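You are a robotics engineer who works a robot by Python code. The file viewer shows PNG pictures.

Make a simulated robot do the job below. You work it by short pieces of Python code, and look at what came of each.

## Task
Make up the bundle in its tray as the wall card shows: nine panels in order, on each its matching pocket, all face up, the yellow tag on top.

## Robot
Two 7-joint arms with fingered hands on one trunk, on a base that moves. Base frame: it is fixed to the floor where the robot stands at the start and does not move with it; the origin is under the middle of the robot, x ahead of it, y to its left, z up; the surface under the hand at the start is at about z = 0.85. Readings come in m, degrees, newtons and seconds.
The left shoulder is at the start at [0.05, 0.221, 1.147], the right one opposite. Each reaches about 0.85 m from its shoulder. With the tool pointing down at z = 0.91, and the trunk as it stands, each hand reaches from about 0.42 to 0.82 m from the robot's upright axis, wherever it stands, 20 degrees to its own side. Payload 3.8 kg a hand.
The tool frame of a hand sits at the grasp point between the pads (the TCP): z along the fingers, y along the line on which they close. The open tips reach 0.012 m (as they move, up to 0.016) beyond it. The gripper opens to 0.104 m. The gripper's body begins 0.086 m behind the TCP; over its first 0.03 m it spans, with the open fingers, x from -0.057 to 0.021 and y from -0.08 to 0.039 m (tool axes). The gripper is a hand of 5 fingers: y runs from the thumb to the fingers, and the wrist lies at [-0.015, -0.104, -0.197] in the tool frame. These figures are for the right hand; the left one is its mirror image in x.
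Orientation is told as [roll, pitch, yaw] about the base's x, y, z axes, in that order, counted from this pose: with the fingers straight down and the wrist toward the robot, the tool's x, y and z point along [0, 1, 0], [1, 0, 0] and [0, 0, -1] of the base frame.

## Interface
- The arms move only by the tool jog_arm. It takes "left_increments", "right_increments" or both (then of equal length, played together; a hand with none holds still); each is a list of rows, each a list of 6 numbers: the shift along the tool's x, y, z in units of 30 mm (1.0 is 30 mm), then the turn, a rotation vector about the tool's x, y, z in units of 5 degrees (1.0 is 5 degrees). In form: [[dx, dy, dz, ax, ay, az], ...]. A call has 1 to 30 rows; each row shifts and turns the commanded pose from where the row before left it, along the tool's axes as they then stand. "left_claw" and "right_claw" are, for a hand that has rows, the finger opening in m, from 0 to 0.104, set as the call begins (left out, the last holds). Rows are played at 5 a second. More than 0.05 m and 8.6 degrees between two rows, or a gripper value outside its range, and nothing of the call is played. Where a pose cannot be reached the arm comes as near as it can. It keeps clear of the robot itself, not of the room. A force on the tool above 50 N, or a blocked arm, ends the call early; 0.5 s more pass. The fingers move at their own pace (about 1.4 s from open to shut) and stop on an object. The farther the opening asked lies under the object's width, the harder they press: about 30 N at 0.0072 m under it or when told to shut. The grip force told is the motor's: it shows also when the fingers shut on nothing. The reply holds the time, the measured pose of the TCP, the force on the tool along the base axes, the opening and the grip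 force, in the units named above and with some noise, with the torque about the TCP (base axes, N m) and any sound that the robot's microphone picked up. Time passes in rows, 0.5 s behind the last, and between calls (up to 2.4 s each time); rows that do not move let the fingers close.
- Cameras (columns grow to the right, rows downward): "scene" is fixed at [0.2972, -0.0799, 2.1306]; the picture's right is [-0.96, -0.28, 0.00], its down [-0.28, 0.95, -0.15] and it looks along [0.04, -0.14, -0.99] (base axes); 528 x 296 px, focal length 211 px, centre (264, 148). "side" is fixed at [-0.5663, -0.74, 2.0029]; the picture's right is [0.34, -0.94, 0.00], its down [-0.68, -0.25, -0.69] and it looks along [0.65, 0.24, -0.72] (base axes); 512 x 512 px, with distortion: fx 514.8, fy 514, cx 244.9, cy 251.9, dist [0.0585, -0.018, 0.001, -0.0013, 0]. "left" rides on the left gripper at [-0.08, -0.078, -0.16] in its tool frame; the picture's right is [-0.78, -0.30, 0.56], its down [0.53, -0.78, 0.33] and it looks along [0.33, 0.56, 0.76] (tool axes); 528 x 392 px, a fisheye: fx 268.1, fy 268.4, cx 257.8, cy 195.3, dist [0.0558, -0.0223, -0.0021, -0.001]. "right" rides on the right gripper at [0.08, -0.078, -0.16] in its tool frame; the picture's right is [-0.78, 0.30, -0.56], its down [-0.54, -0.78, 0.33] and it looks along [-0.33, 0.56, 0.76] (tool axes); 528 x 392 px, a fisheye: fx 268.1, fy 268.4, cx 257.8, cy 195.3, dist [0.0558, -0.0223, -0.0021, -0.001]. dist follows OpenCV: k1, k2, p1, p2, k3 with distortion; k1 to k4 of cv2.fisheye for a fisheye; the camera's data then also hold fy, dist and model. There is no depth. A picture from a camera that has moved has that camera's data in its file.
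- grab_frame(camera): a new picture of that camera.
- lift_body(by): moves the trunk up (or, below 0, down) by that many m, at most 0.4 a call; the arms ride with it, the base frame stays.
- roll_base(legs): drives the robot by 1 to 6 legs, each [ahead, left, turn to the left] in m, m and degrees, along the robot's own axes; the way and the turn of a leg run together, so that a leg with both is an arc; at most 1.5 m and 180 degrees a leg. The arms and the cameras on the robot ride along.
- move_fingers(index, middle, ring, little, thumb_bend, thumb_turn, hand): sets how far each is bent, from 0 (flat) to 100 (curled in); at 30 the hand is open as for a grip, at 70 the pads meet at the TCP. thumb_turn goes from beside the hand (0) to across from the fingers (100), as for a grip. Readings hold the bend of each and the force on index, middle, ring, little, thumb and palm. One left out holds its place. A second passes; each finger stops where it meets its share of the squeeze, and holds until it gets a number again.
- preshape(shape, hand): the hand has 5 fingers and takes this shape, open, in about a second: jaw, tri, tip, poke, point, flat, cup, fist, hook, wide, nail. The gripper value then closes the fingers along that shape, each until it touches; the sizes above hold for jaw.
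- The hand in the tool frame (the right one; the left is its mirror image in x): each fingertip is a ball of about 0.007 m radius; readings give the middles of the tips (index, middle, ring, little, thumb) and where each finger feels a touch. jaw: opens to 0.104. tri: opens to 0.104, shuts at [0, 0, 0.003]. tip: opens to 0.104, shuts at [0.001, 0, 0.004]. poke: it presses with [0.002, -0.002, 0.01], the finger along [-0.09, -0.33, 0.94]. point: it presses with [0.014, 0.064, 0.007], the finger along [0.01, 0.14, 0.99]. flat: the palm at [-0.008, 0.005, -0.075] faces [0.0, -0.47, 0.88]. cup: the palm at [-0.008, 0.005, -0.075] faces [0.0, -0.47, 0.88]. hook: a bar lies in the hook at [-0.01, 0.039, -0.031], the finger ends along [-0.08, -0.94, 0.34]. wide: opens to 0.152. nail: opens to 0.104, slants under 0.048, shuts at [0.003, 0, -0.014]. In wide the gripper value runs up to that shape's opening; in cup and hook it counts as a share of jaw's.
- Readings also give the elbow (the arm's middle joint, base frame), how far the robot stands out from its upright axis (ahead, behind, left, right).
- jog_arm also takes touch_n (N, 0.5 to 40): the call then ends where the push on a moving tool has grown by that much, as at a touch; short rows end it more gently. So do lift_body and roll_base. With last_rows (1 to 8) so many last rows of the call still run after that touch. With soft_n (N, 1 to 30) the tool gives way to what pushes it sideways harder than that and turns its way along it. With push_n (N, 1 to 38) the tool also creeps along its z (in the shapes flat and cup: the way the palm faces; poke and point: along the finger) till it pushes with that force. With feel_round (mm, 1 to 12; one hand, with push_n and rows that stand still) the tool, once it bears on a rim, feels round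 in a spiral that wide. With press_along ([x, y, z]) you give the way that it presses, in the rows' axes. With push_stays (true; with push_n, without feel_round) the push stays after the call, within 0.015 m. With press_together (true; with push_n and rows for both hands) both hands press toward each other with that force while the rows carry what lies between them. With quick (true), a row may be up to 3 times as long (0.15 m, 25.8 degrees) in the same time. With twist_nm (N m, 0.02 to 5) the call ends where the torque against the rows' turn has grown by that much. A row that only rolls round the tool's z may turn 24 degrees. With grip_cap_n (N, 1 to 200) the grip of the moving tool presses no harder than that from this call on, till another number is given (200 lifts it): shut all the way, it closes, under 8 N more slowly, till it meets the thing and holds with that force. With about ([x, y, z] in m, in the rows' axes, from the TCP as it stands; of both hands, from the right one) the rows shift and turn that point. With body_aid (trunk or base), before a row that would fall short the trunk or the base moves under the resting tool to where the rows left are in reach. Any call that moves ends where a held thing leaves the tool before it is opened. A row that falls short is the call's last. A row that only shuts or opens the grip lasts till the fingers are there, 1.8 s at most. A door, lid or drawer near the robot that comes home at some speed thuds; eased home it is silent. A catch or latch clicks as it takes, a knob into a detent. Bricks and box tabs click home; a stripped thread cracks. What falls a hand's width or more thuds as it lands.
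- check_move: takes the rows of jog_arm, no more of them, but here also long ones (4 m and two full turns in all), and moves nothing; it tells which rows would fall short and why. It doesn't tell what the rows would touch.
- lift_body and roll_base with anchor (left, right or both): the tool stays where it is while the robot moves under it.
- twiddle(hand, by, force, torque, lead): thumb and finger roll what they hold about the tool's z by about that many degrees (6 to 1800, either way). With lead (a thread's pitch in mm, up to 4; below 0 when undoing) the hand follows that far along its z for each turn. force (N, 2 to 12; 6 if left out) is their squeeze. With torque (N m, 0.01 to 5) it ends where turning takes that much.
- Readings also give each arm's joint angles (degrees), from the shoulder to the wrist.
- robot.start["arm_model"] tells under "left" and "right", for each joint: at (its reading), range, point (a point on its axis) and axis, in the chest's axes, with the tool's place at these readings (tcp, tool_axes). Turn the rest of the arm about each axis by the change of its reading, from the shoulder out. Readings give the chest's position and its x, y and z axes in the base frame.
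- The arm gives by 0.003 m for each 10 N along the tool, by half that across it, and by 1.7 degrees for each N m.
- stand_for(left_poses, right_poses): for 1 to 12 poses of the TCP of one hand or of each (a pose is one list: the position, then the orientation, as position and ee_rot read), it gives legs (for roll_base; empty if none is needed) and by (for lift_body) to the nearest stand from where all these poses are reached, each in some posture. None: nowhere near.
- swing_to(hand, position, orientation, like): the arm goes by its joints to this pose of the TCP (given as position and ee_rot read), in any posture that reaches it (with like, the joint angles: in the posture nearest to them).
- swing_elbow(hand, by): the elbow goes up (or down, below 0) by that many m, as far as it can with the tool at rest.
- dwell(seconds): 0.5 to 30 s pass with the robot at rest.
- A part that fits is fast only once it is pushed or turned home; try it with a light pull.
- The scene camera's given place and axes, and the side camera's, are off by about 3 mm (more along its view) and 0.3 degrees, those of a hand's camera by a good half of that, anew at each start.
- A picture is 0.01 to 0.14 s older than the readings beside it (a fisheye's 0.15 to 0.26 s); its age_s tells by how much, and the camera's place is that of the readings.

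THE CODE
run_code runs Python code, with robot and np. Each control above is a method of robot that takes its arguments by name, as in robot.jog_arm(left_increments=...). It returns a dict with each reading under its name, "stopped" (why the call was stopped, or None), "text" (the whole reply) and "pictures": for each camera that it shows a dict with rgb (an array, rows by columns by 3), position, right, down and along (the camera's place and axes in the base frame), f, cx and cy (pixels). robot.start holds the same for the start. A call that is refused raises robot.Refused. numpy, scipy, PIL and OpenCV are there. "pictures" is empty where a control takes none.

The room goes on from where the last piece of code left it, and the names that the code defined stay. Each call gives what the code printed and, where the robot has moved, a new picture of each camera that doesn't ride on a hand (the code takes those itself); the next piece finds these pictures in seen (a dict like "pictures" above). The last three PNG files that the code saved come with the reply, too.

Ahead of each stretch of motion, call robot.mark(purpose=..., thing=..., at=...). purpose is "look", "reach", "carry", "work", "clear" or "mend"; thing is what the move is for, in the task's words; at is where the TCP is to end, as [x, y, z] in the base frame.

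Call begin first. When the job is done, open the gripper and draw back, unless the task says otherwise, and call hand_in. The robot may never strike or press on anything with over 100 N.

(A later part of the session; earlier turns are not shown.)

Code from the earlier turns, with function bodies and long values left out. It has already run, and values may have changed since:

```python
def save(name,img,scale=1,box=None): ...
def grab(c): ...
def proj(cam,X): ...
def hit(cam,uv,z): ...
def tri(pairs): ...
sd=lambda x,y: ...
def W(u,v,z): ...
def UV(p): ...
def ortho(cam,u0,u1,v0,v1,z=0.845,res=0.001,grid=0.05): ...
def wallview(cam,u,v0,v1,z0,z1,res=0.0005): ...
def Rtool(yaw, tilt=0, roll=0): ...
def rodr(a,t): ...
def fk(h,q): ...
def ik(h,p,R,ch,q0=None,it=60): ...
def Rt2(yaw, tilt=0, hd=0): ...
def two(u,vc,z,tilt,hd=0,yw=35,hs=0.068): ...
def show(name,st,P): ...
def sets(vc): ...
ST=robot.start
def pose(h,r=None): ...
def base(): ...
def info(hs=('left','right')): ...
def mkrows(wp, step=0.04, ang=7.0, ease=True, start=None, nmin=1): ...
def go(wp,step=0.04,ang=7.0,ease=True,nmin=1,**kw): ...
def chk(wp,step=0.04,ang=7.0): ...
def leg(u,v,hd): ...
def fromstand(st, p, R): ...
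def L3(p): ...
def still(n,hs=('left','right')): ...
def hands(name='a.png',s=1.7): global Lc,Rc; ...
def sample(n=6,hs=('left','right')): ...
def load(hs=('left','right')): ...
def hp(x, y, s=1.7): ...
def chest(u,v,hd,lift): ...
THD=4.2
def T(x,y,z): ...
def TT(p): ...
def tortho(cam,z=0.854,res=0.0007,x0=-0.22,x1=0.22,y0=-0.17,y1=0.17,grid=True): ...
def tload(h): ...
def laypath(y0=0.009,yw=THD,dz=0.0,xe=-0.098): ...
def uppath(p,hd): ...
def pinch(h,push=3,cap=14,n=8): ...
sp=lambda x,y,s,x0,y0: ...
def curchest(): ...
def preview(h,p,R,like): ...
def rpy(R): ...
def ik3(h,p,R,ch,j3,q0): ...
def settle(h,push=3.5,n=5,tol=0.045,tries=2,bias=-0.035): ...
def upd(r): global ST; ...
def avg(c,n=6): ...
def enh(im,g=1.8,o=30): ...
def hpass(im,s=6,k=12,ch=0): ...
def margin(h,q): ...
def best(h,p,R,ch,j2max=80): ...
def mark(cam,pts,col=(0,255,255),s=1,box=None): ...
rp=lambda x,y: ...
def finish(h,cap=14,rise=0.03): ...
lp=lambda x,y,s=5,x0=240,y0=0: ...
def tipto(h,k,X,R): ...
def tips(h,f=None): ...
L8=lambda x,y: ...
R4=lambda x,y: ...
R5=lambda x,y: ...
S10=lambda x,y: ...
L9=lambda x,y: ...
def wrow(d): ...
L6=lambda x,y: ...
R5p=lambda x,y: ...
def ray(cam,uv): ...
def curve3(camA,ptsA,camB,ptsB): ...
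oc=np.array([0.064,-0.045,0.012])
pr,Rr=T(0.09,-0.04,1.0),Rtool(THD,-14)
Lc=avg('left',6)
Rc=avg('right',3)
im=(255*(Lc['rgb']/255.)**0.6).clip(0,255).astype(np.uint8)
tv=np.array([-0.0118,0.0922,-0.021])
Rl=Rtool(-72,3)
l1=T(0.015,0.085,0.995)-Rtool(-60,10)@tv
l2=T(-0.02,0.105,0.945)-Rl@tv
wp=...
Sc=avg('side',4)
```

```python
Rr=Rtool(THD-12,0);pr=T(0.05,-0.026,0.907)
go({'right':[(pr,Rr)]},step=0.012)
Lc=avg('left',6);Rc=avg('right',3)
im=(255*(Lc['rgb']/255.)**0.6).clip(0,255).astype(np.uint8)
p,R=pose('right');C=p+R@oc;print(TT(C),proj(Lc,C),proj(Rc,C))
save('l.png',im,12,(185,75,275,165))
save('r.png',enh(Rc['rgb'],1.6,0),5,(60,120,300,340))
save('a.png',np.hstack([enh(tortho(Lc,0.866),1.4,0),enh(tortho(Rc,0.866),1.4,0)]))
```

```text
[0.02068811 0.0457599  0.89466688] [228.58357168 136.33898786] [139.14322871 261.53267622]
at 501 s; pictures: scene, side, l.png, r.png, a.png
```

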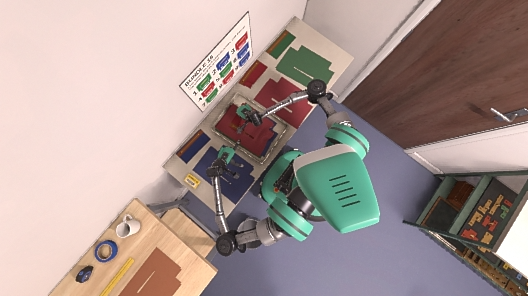

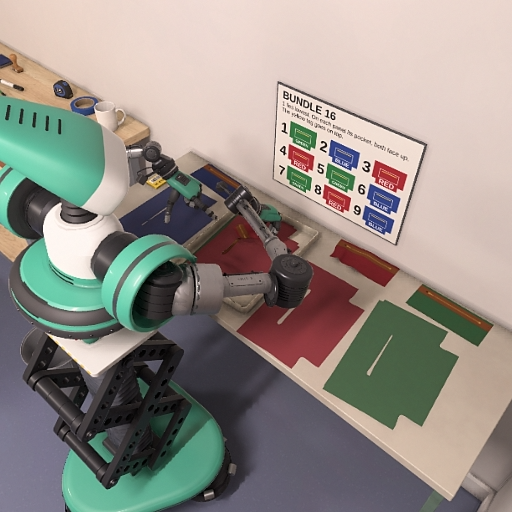

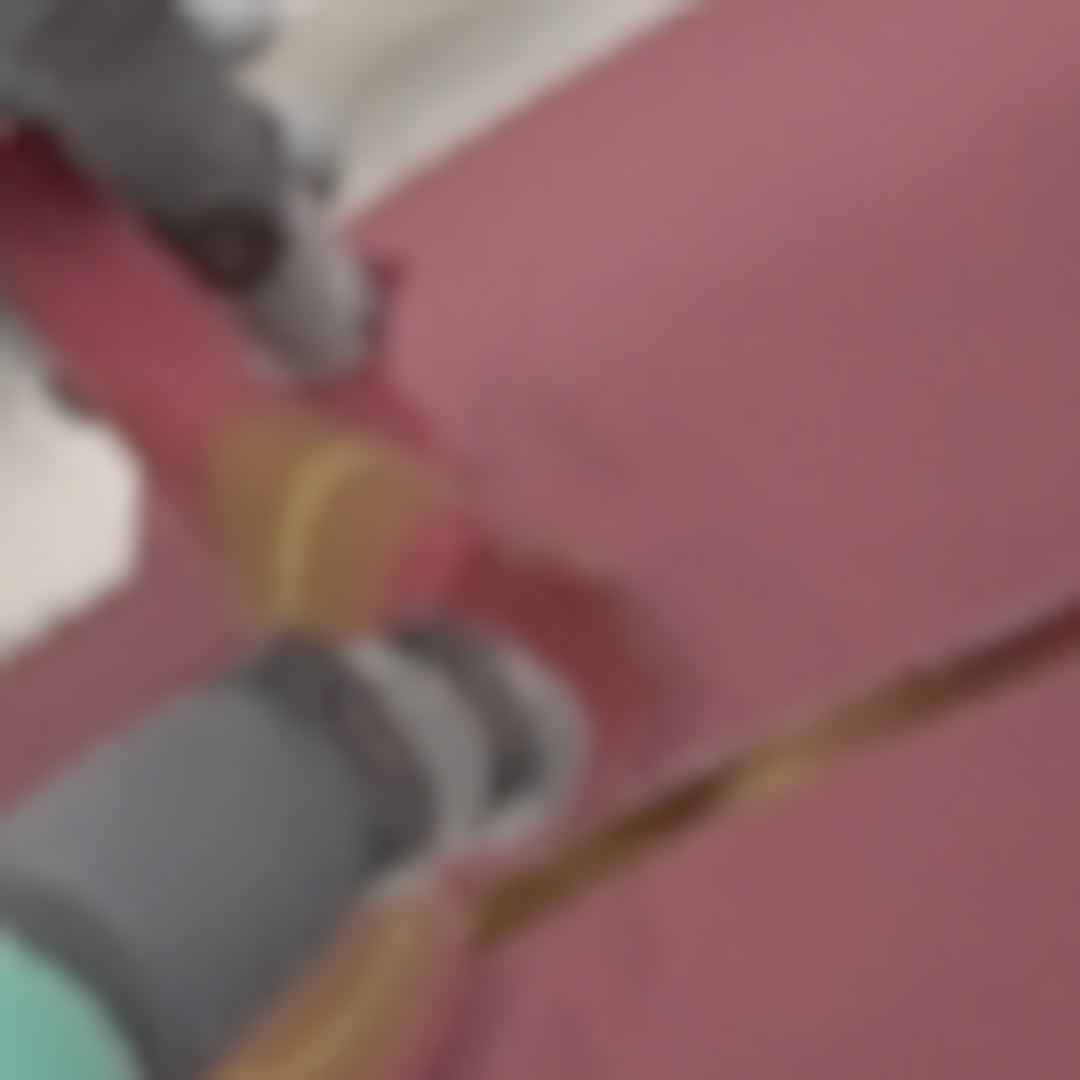

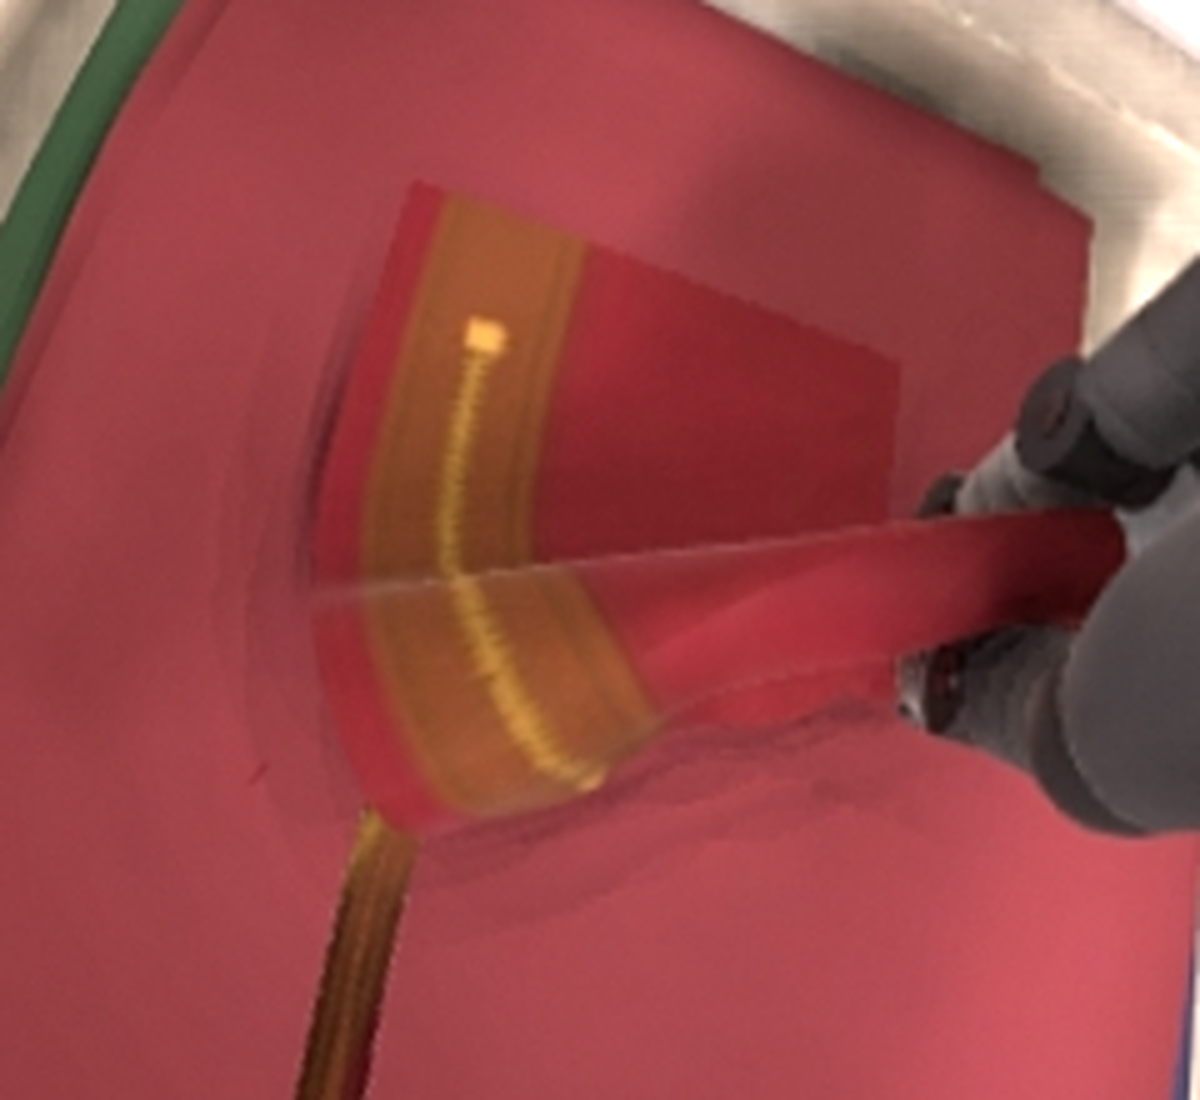

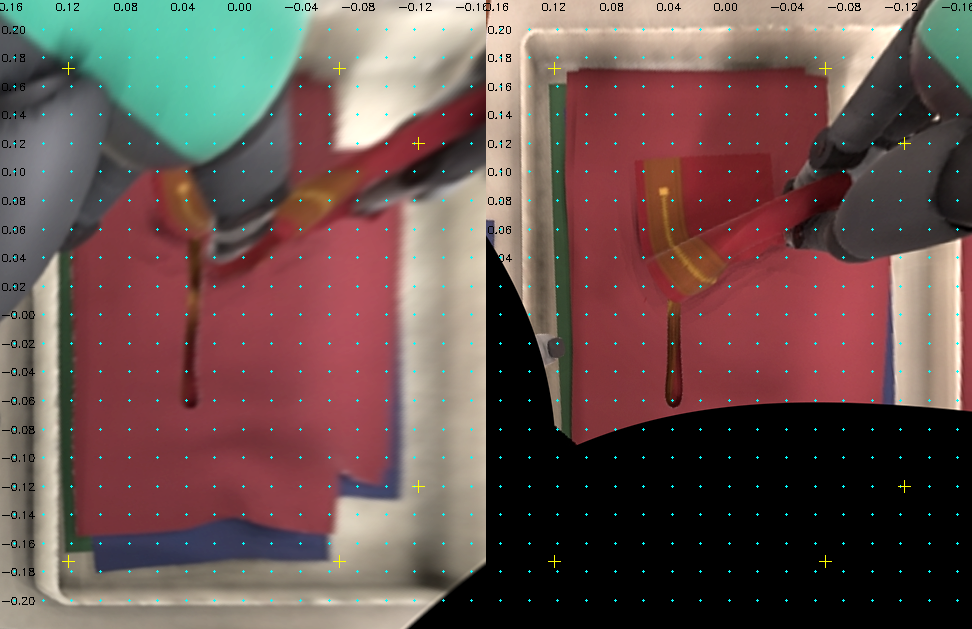

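```python
L12=lambda x,y:(185+(x+.5)/12-.5,75+(y+.5)/12-.5);R5q=lambda x,y:(60+(x+.5)/5-.5,120+(y+.5)/5-.5)
B=[R5q(*q) for q in [(312,600),(322,690),(350,770),(410,835),(470,815)]]
for X,e,t in curve3(Lc,[L12(430,620),L12(478,540),L12(570,560),L12(655,660)],Rc,B): print(np.round(TT(X),3),round(e,1),round(t,1))
for z in (0.875,0.885,0.895): print(z,np.round(TT(hit(Lc,L12(560,680),z)),3),np.round(TT(hit(Lc,L12(655,680),z)),3))
Rl=Rtool(-68,7)
go({'left':[(tipto('left',0,T(0.004,0.07,0.912),Rl),Rl)]},step=0.02)
print(tips('left',TT));info(['left'])
Lc=avg('left',6);Rc=avg('right',3)
im=(255*(Lc['rgb']/255.)**0.6).clip(0,255).astype(np.uint8)
save('l.png',im,9,(165,60,285,180))
save('r.png',enh(Rc['rgb'],1.6,0),5,(20,120,300,340))
```

```text
[0.011 0.054 0.92 ] 0.7 1.7
[0.006 0.047 0.92 ] 0.2 2.7
[0.004 0.042 0.908] 1.9 3.0
[0.007 0.041 0.892] 0.3 2.9
0.875 [0.032 0.016 0.875] [0.019 0.024 0.875]
0.885 [0.024 0.028 0.885] [0.012 0.036 0.885]
0.895 [0.016 0.04  0.895] [0.005 0.048 0.895]
[array([0.0054, 0.0689, 0.9115]), array([-0.0074,  0.1771,  0.9265]), array([0.0064, 0.1841, 0.9321]), array([0.0161, 0.1868, 0.9363]), array([-0.112 ,  0.1536,  0.9302])]
t 502.1 base [ 0.092 -0.113  0.5  ] chest [0.0372, -0.1349, 1.2169] [0.9267, -0.3679, -0.0772]
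left uvz [ 0.558  -0.0009  0.8795] rot [ -0.3  -6.9 -68.1] F [0.0, 0.4, 0.2] w 0.1327 g 0.0 ff [0.0, 0.0, 0.1, 0.1, 0.0, 0.0] q [ 48  52 -58 104  85 -50 -33] el [0.27 0.33 1.08]
at 502 s; pictures: scene, side, l.png, r.png
```

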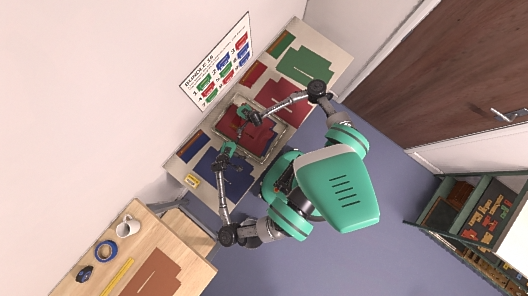

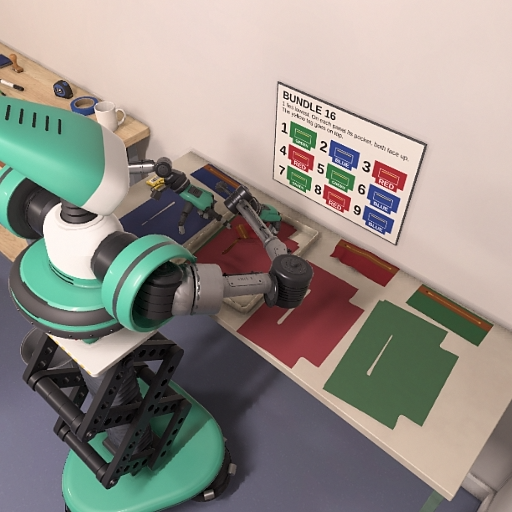

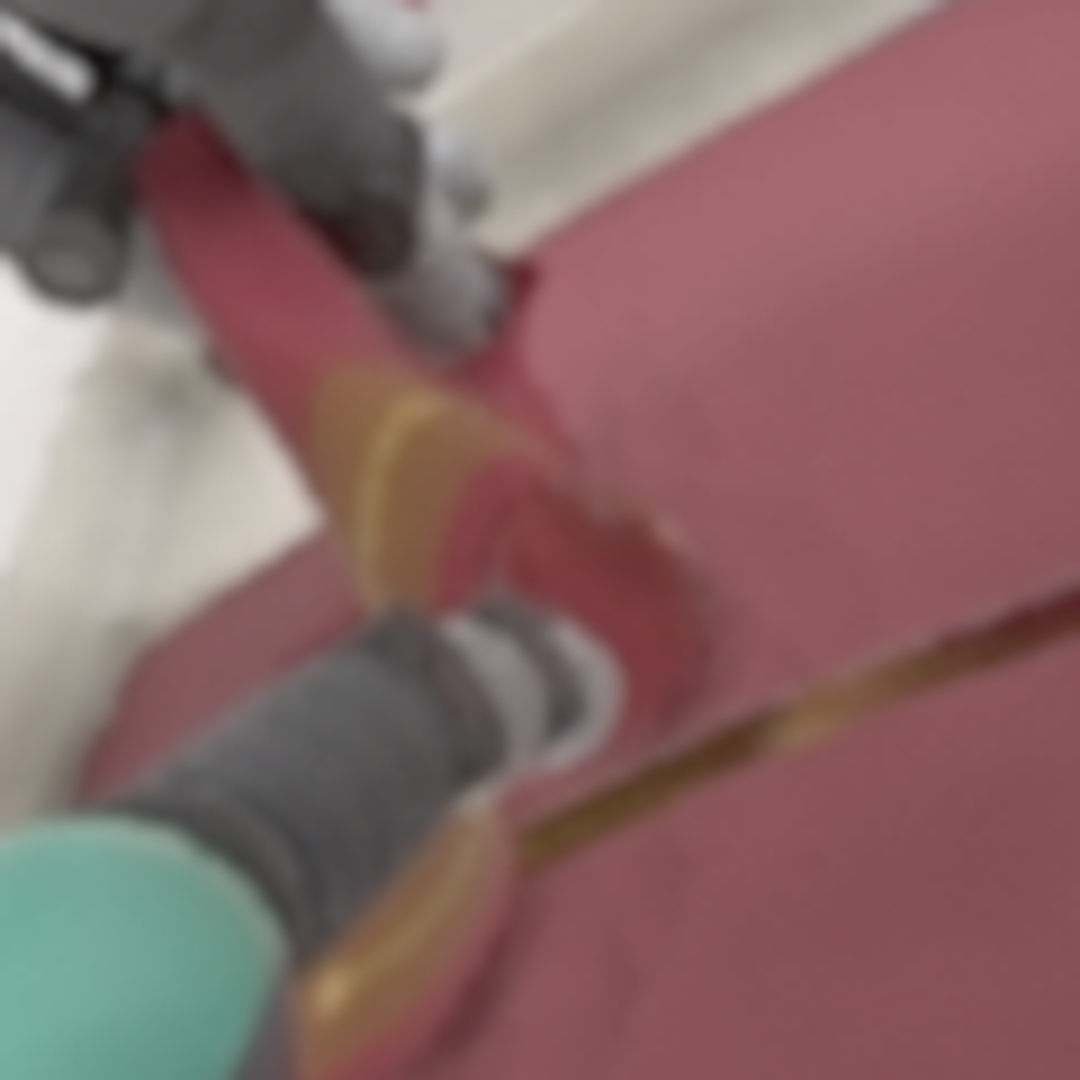

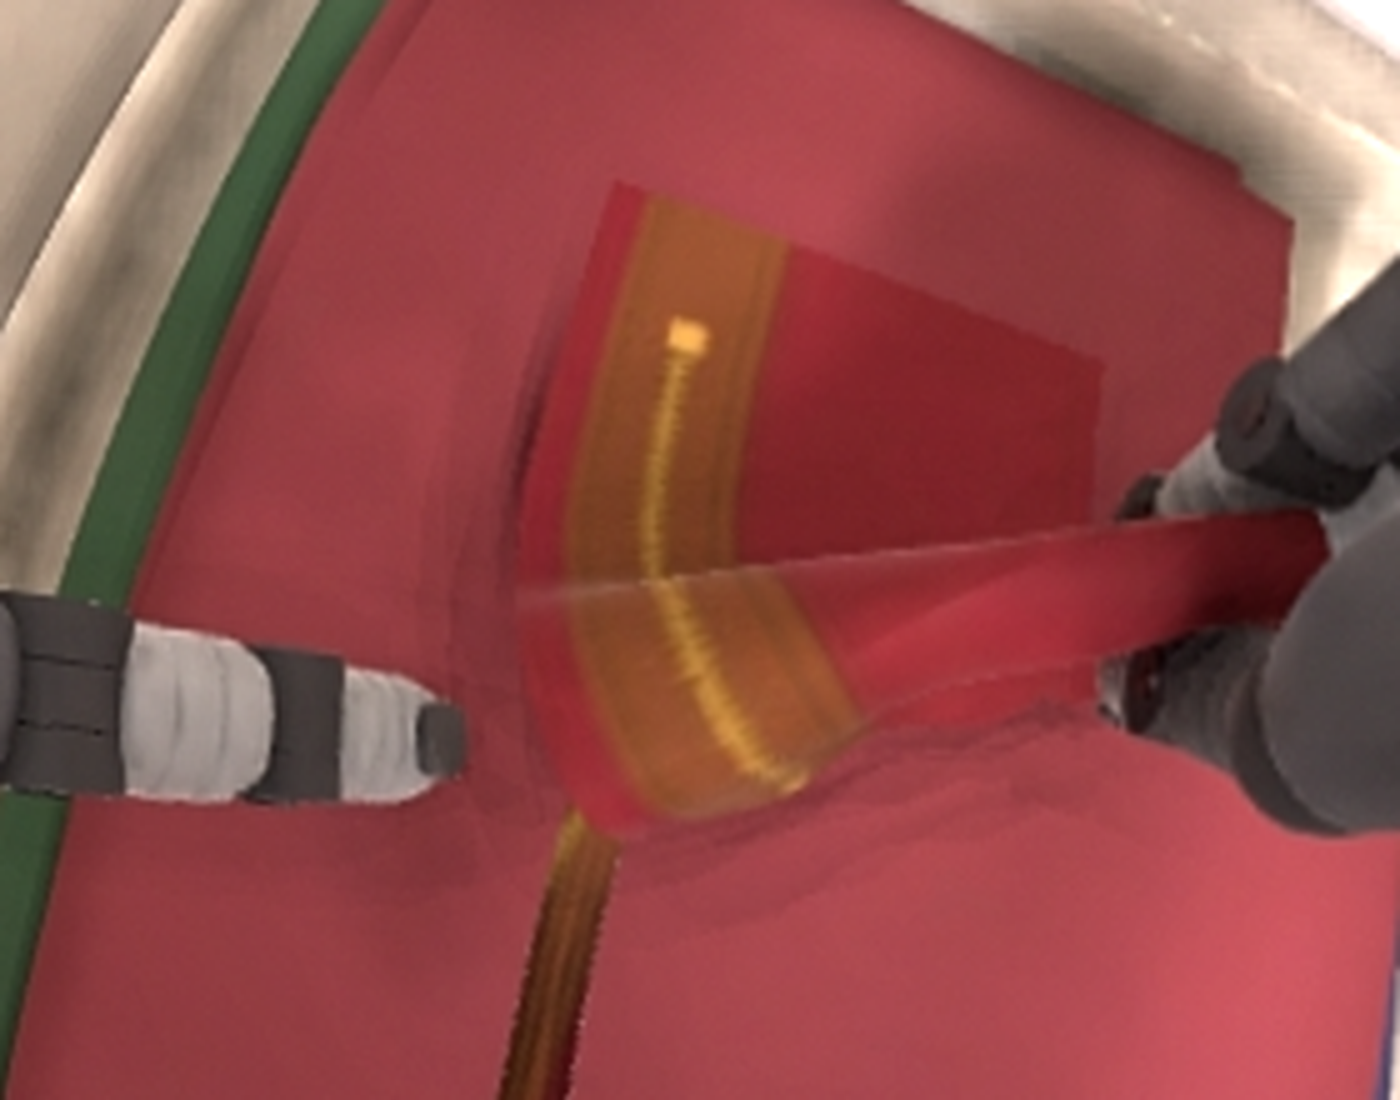

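```python
Rl=Rtool(-68,10)
go({'left':[(tipto('left',0,T(0.011,0.054,0.897),Rl),Rl),(tipto('left',0,T(0.024,0.020,0.888),Rl),Rl)]},step=0.012,touch_n=3)
print(tips('left',TT)[0]);info(['left'])
Lc=avg('left',4);Rc=avg('right',3)
im=(255*(Lc['rgb']/255.)**0.6).clip(0,255).astype(np.uint8)
save('l.png',im,7,(150,50,300,200))
save('r.png',enh(Rc['rgb'],1.6,0),4,(20,120,300,340))
```

```text
[0.0234 0.0202 0.8883]
t 505.3 base [ 0.092 -0.113  0.5  ] chest [0.0372, -0.1348, 1.2169] [0.9267, -0.3679, -0.0771]
left uvz [ 0.5803 -0.0498  0.8518] rot [  0.2  -9.9 -68.1] F [0.0, 0.2, 0.1] w 0.1336 g 0.0 ff [0.0, 0.0, 0.1, 0.1, 0.1, 0.1] q [ 48  43 -60  96  81 -46 -34] el [0.29 0.29 1.05]
at 505 s; pictures: scene, side, l.png, r.png
```

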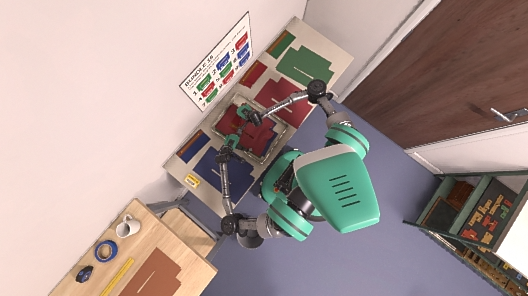

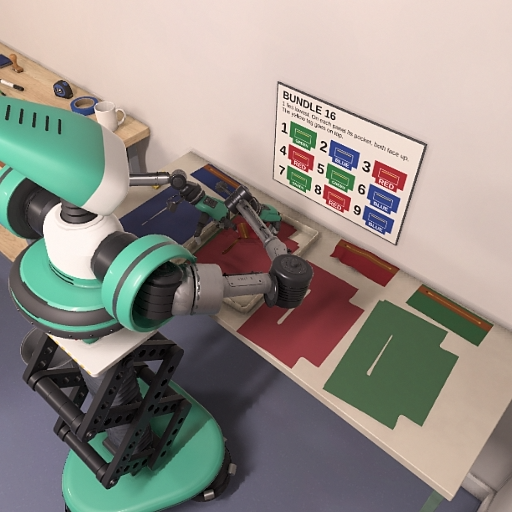

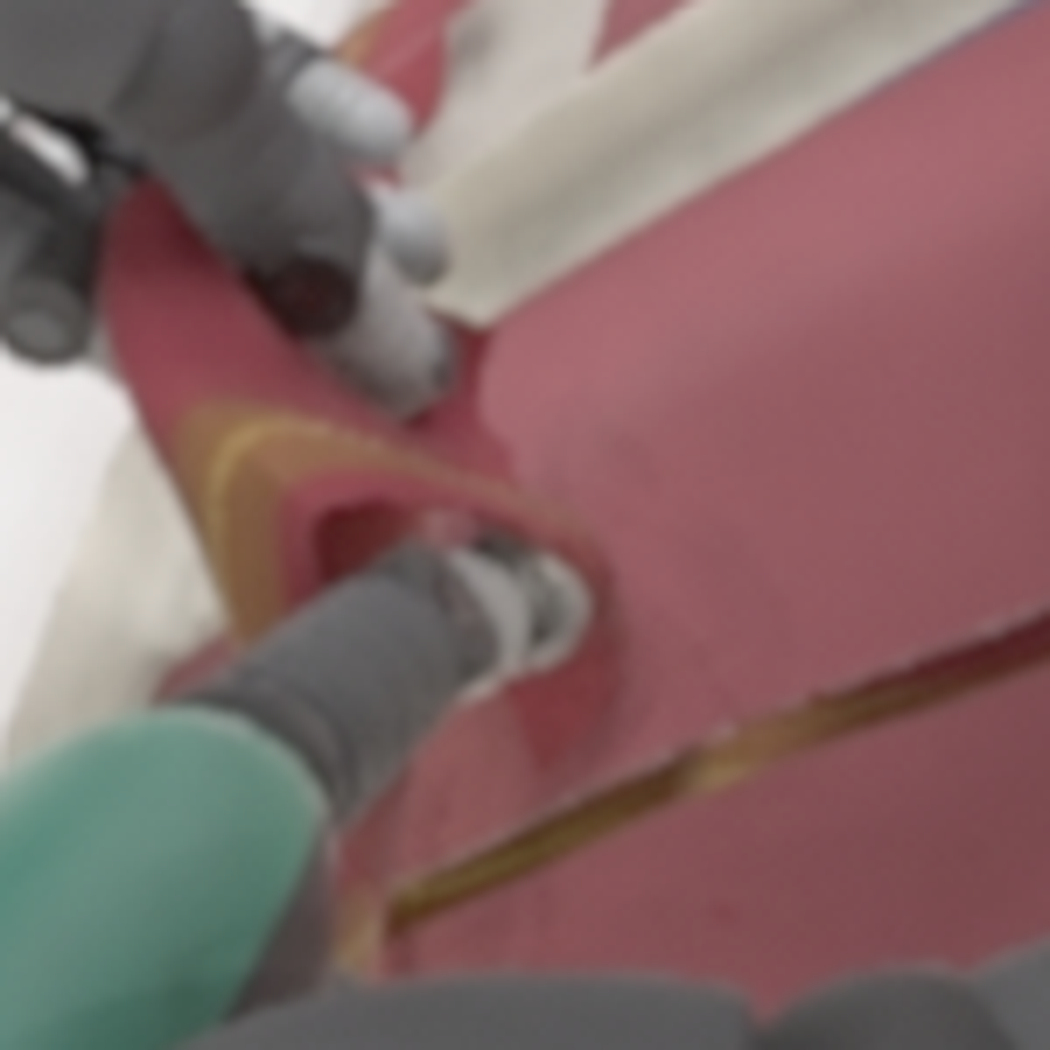

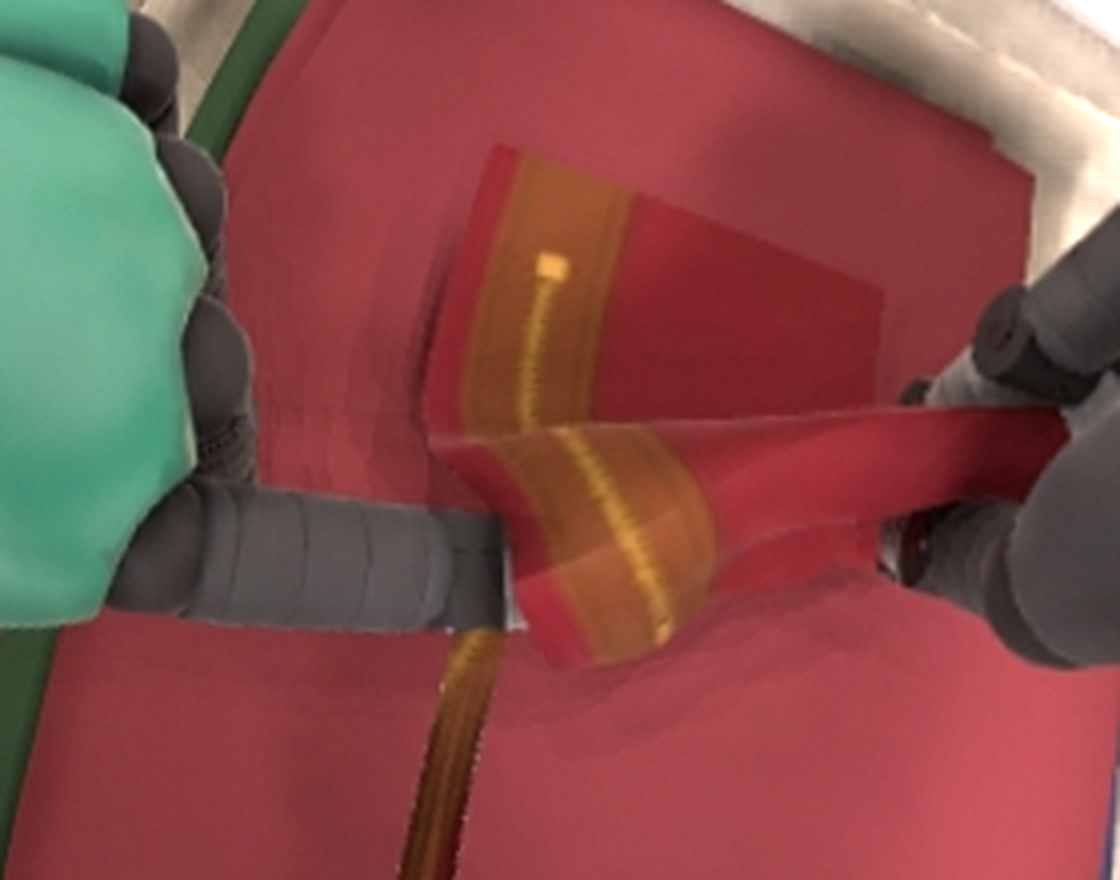

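```python
robot.mark(purpose='mend',thing='red pocket, pinning its far half',at=[float(x) for x in T(0.088,0.022,0.872)])
wp={'left':[(tipto('left',0,T(0.025,0.010,0.885),Rl),Rl)],'right':[(T(0.05,-0.026,0.893),Rr)]}
go(wp,step=0.006,ease=False)
go({'right':[(T(0.056,-0.028,0.896),Rr),(T(0.07,-0.026,0.93),Rr)]},step=0.01,right_claw=0.035,grip_cap_n=9)
Rr2=Rtool(THD-10,-3)
wp={'right':[(T(0.088,0.0,0.925),Rr2),(T(0.092,0.018,0.895),Rr2)]}
c=chk(wp,0.012)
if 'every row is in reach' in c['text']: go(wp,step=0.012,right_claw=0.004)
info(['left','right'])
hands('h.png')
Sc=avg('side',4);save('s.png',enh(Sc['rgb'],1.5,0),7,(150,160,310,290))
save('a.png',np.hstack([enh(tortho(Lc,0.866),1.4,0),enh(tortho(Rc,0.866),1.4,0)]))
```

```text
every row is in reach
right fingertips at the last pose, as now bent (base frame): [[0.597, -0.381, 0.89], [0.589, -0.396, 0.89], [0.581, -0.412, 0.894], [0.576, -0.426, 0.905], [0.549, -0.363, 0.893]]
STOPPED: stopped in row 8 (right hand): the held thing left the tool; the commanded pose is now the measured one
t 510.1 base [ 0.092 -0.113  0.5  ] chest [0.0371, -0.135, 1.2165] [0.9267, -0.3679, -0.0774]
left uvz [ 0.5822 -0.0614  0.8485] rot [  0.2  -9.9 -68.2] F [-0.3, -0.5, -0.5] w 0.1336 g 0.1 ff [0.1, 0.0, 0.1, 0.0, 0.0, 0.0] q [ 48  41 -60  95  80 -46 -33] el [0.29 0.28 1.05]
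right uvz [ 0.6707 -0.136   0.9064] rot [ 0.3  2.7 -5.5] F [0.1, 0.0, 0.2] w 0.0033 g 0.0 ff [0.0, 0.1, 0.0, 0.0, 0.0, 0.0] q [ 78  23 -85  85  42 -75  73] el [ 0.4  -0.42  1.13]
at 510 s; pictures: scene, side, h.png, s.png, a.png
```

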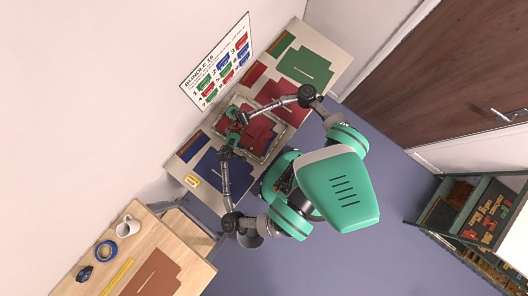

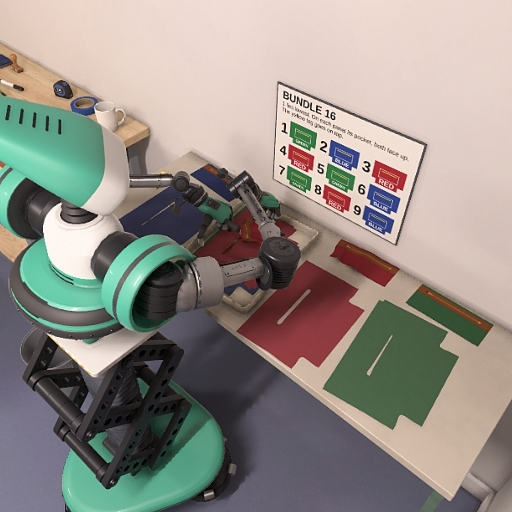

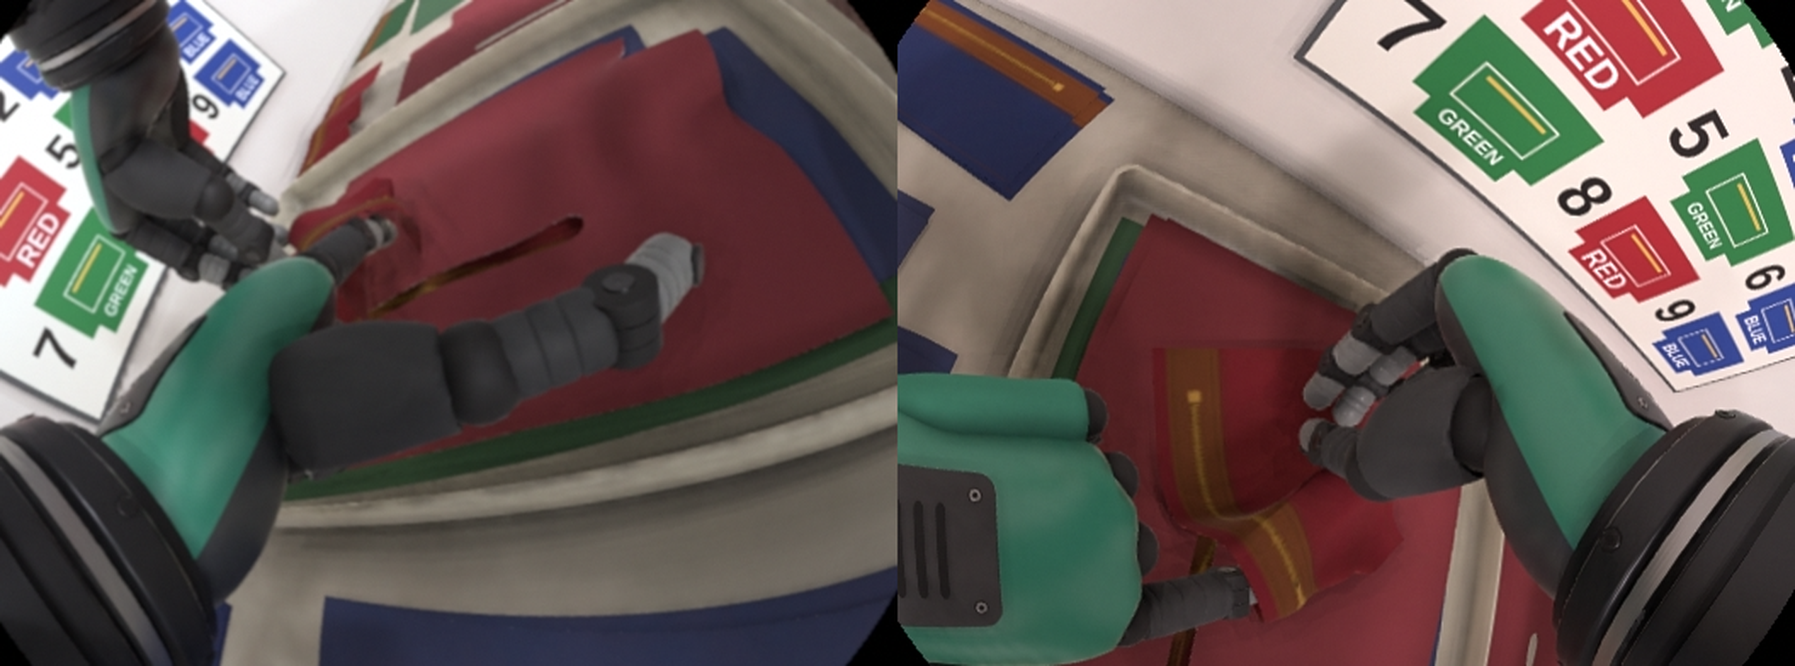

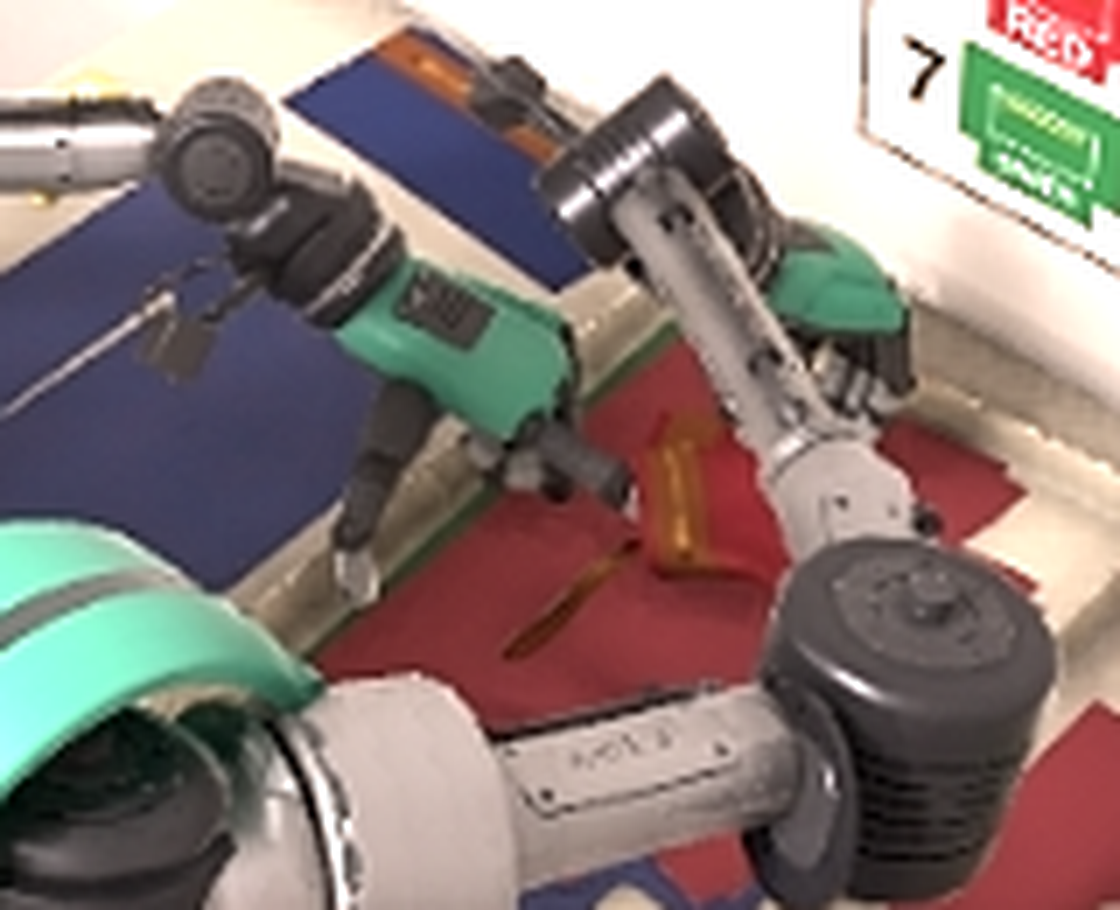

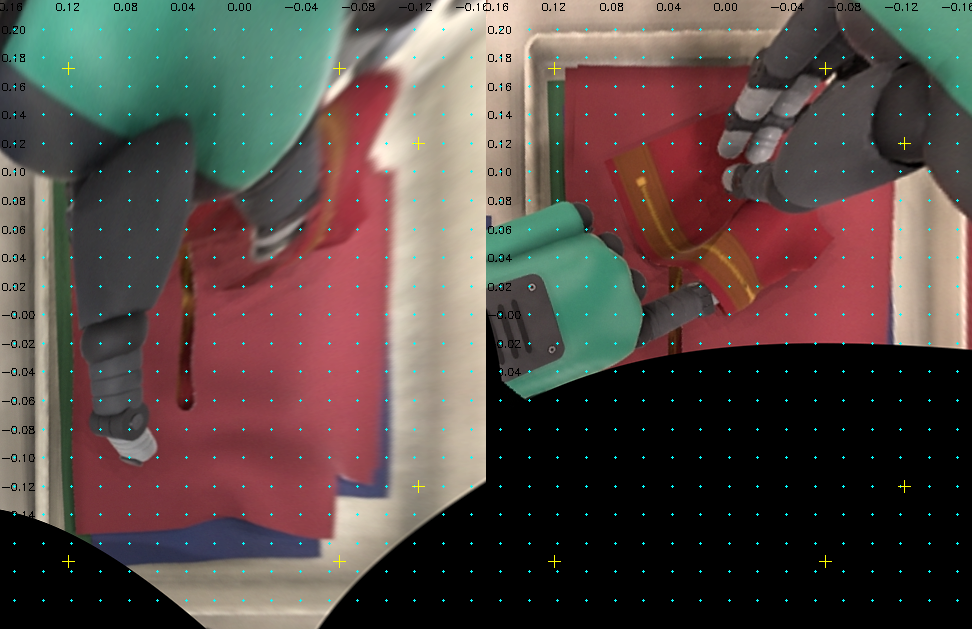

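```python
Rr=Rtool(THD+8,-4)
P=T(0.083,0.024,0.874)
off=np.array([-0.003,0.008,0.004])
wp={'right':[(T(0.088,0.022,0.897)-Rr@off,Rr),(P-Rr@off,Rr)]}
c=chk(wp,0.012)
if 'every row is in reach' in c['text']: go(wp,step=0.012)
upd(robot.jog_arm(**still(3,['right'])))
print(tload('right'),tips('right',TT))
hands('h.png')
save('a.png',np.hstack([enh(tortho(Lc,0.866),1.4,0),enh(tortho(Rc,0.866),1.4,0)]))
```

```text
every row is in reach
right fingertips at the last pose, as now bent (base frame): [[0.567, -0.359, 0.874], [0.564, -0.376, 0.874], [0.561, -0.392, 0.877], [0.563, -0.408, 0.889], [0.548, -0.361, 0.876]]
(np.float64(0.19808639298676683), np.float64(-0.008069576703016725)) [array([0.0829, 0.0329, 0.8732]), array([0.0858, 0.0168, 0.8741]), array([ 8.860e-02, -4.000e-04,  8.763e-01]), array([ 0.0935, -0.0138,  0.8885]), array([0.0642, 0.0254, 0.8762])]
at 513 s; pictures: scene, side, h.png, a.png
```

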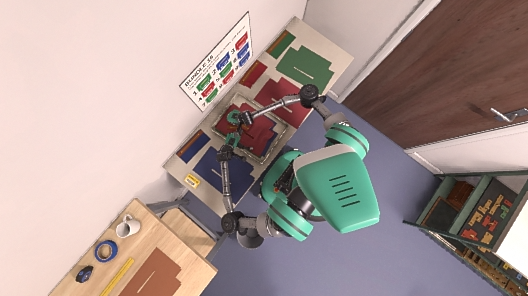

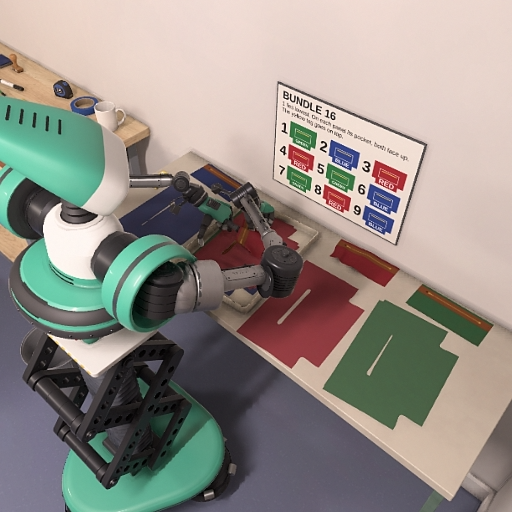

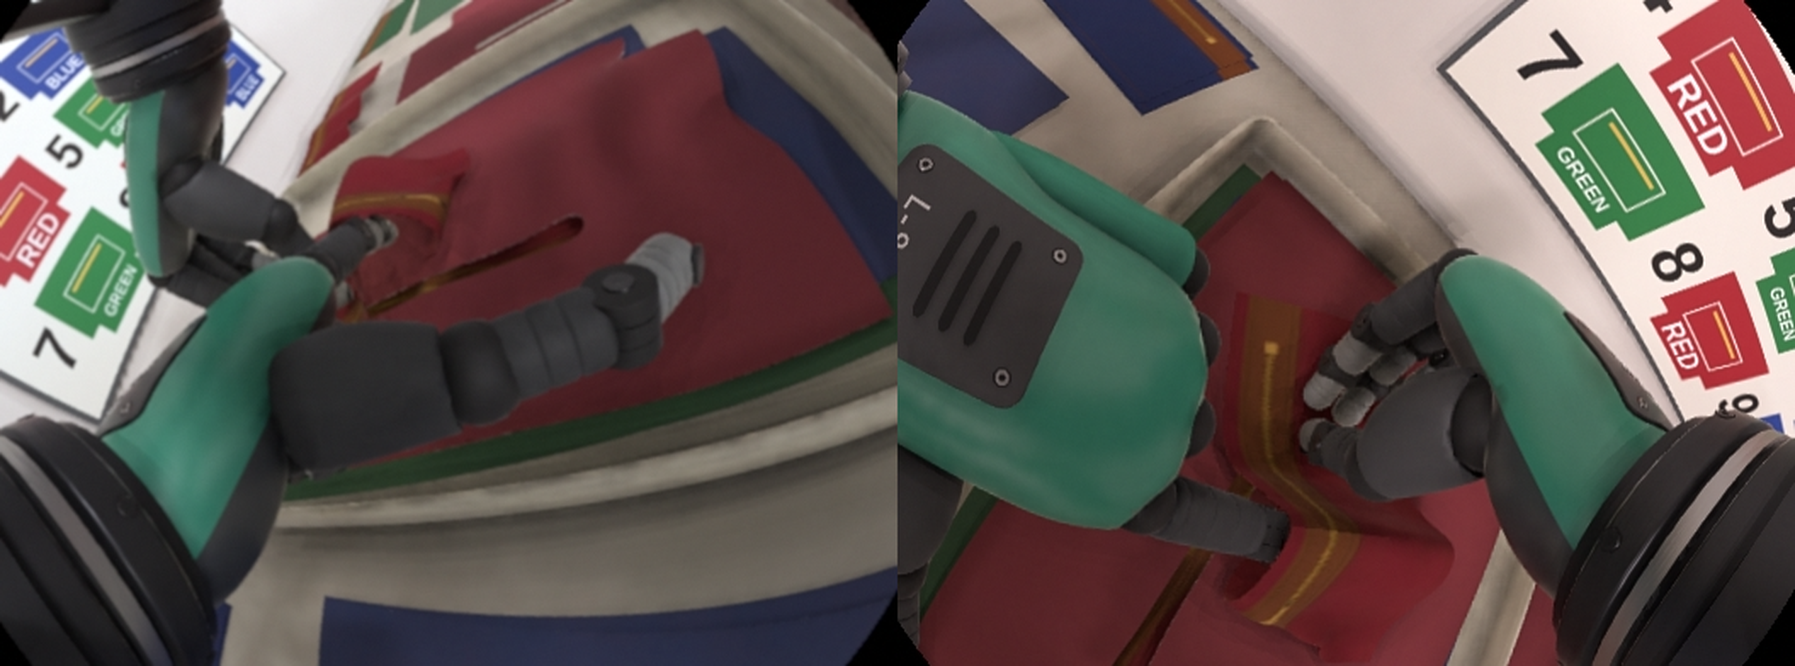

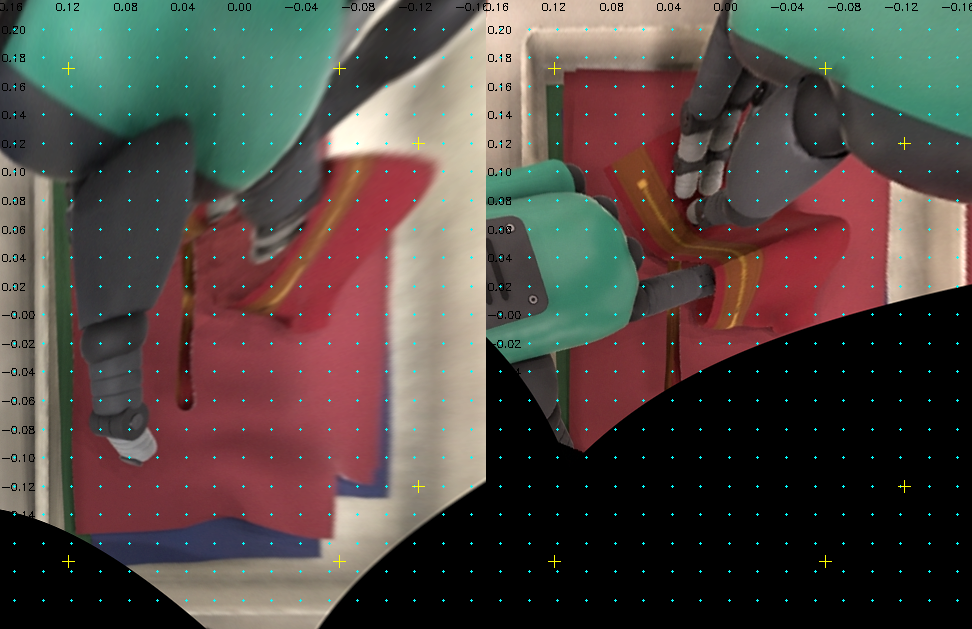

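```python
go({'right':[(T(0.083,0.024,0.8695)-Rr@off,Rr)]},step=0.005,ease=False)
upd(robot.jog_arm(**still(2,['right'])));print(tload('right'))
Rr2=Rtool(THD-20,-4)
wp={'right':[(T(0.078,0.016,0.8695)-Rr2@off,Rr2)],'left':[(tipto('left',0,T(0.0,0.026,0.884),Rl),Rl)]}
c=chk(wp,0.01,4)
if 'every row is in reach' in c['text']: go(wp,step=0.01,ang=4)
print(tload('right'),tips('right',TT));info(['left','right'])
hands('h.png')
Sc=avg('side',4)
save('a.png',np.hstack([enh(tortho(Lc,0.866),1.4,0),enh(tortho(Rc,0.866),1.4,0),enh(tortho(Sc,0.866),1.2,0)]))
```

```text
(np.float64(0.06897421142664002), np.float64(0.00805217254802079))
every row is in reach
left fingertips at the last pose, as now bent (base frame): [[0.487, -0.34, 0.883], [0.507, -0.231, 0.893], [0.522, -0.229, 0.897], [0.532, -0.229, 0.902], [0.4, -0.219, 0.897]]
right fingertips at the last pose, as now bent (base frame): [[0.564, -0.369, 0.87], [0.553, -0.382, 0.87], [0.543, -0.396, 0.873], [0.537, -0.41, 0.886], [0.545, -0.362, 0.872]]
(np.float64(0.23183518527871674), np.float64(0.005477004275480168)) [array([0.082 , 0.0223, 0.8706]), array([0.0772, 0.0066, 0.8715]), array([ 0.0716, -0.0099,  0.8737]), array([ 0.0698, -0.024 ,  0.8859]), array([0.0619, 0.0242, 0.8734])]
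t 516.2 base [ 0.092 -0.113  0.5  ] chest [0.037, -0.1349, 1.2165] [0.9266, -0.368, -0.0773]
left uvz [ 0.5562 -0.0459  0.8486] rot [  0.4  -9.8 -68.3] F [-0.1, -2.4, 2.3] w 0.1336 g 1.7 ff [0.0, 0.0, 3.4, 0.0, 0.0, 0.0] q [ 45  46 -60 102  79 -45 -32] el [0.28 0.3  1.05]
right uvz [ 0.6504 -0.1315  0.8753] rot [  0.1   3.7 -15.4] F [0.4, -0.3, 0.2] w 0.0031 g 0.0 ff [0.0, 0.0, 0.1, 0.1, 0.1, 0.1] q [ 72  21 -84  85  36 -81  83] el [ 0.39 -0.41  1.11]
at 516 s; pictures: scene, side, h.png, a.png
```

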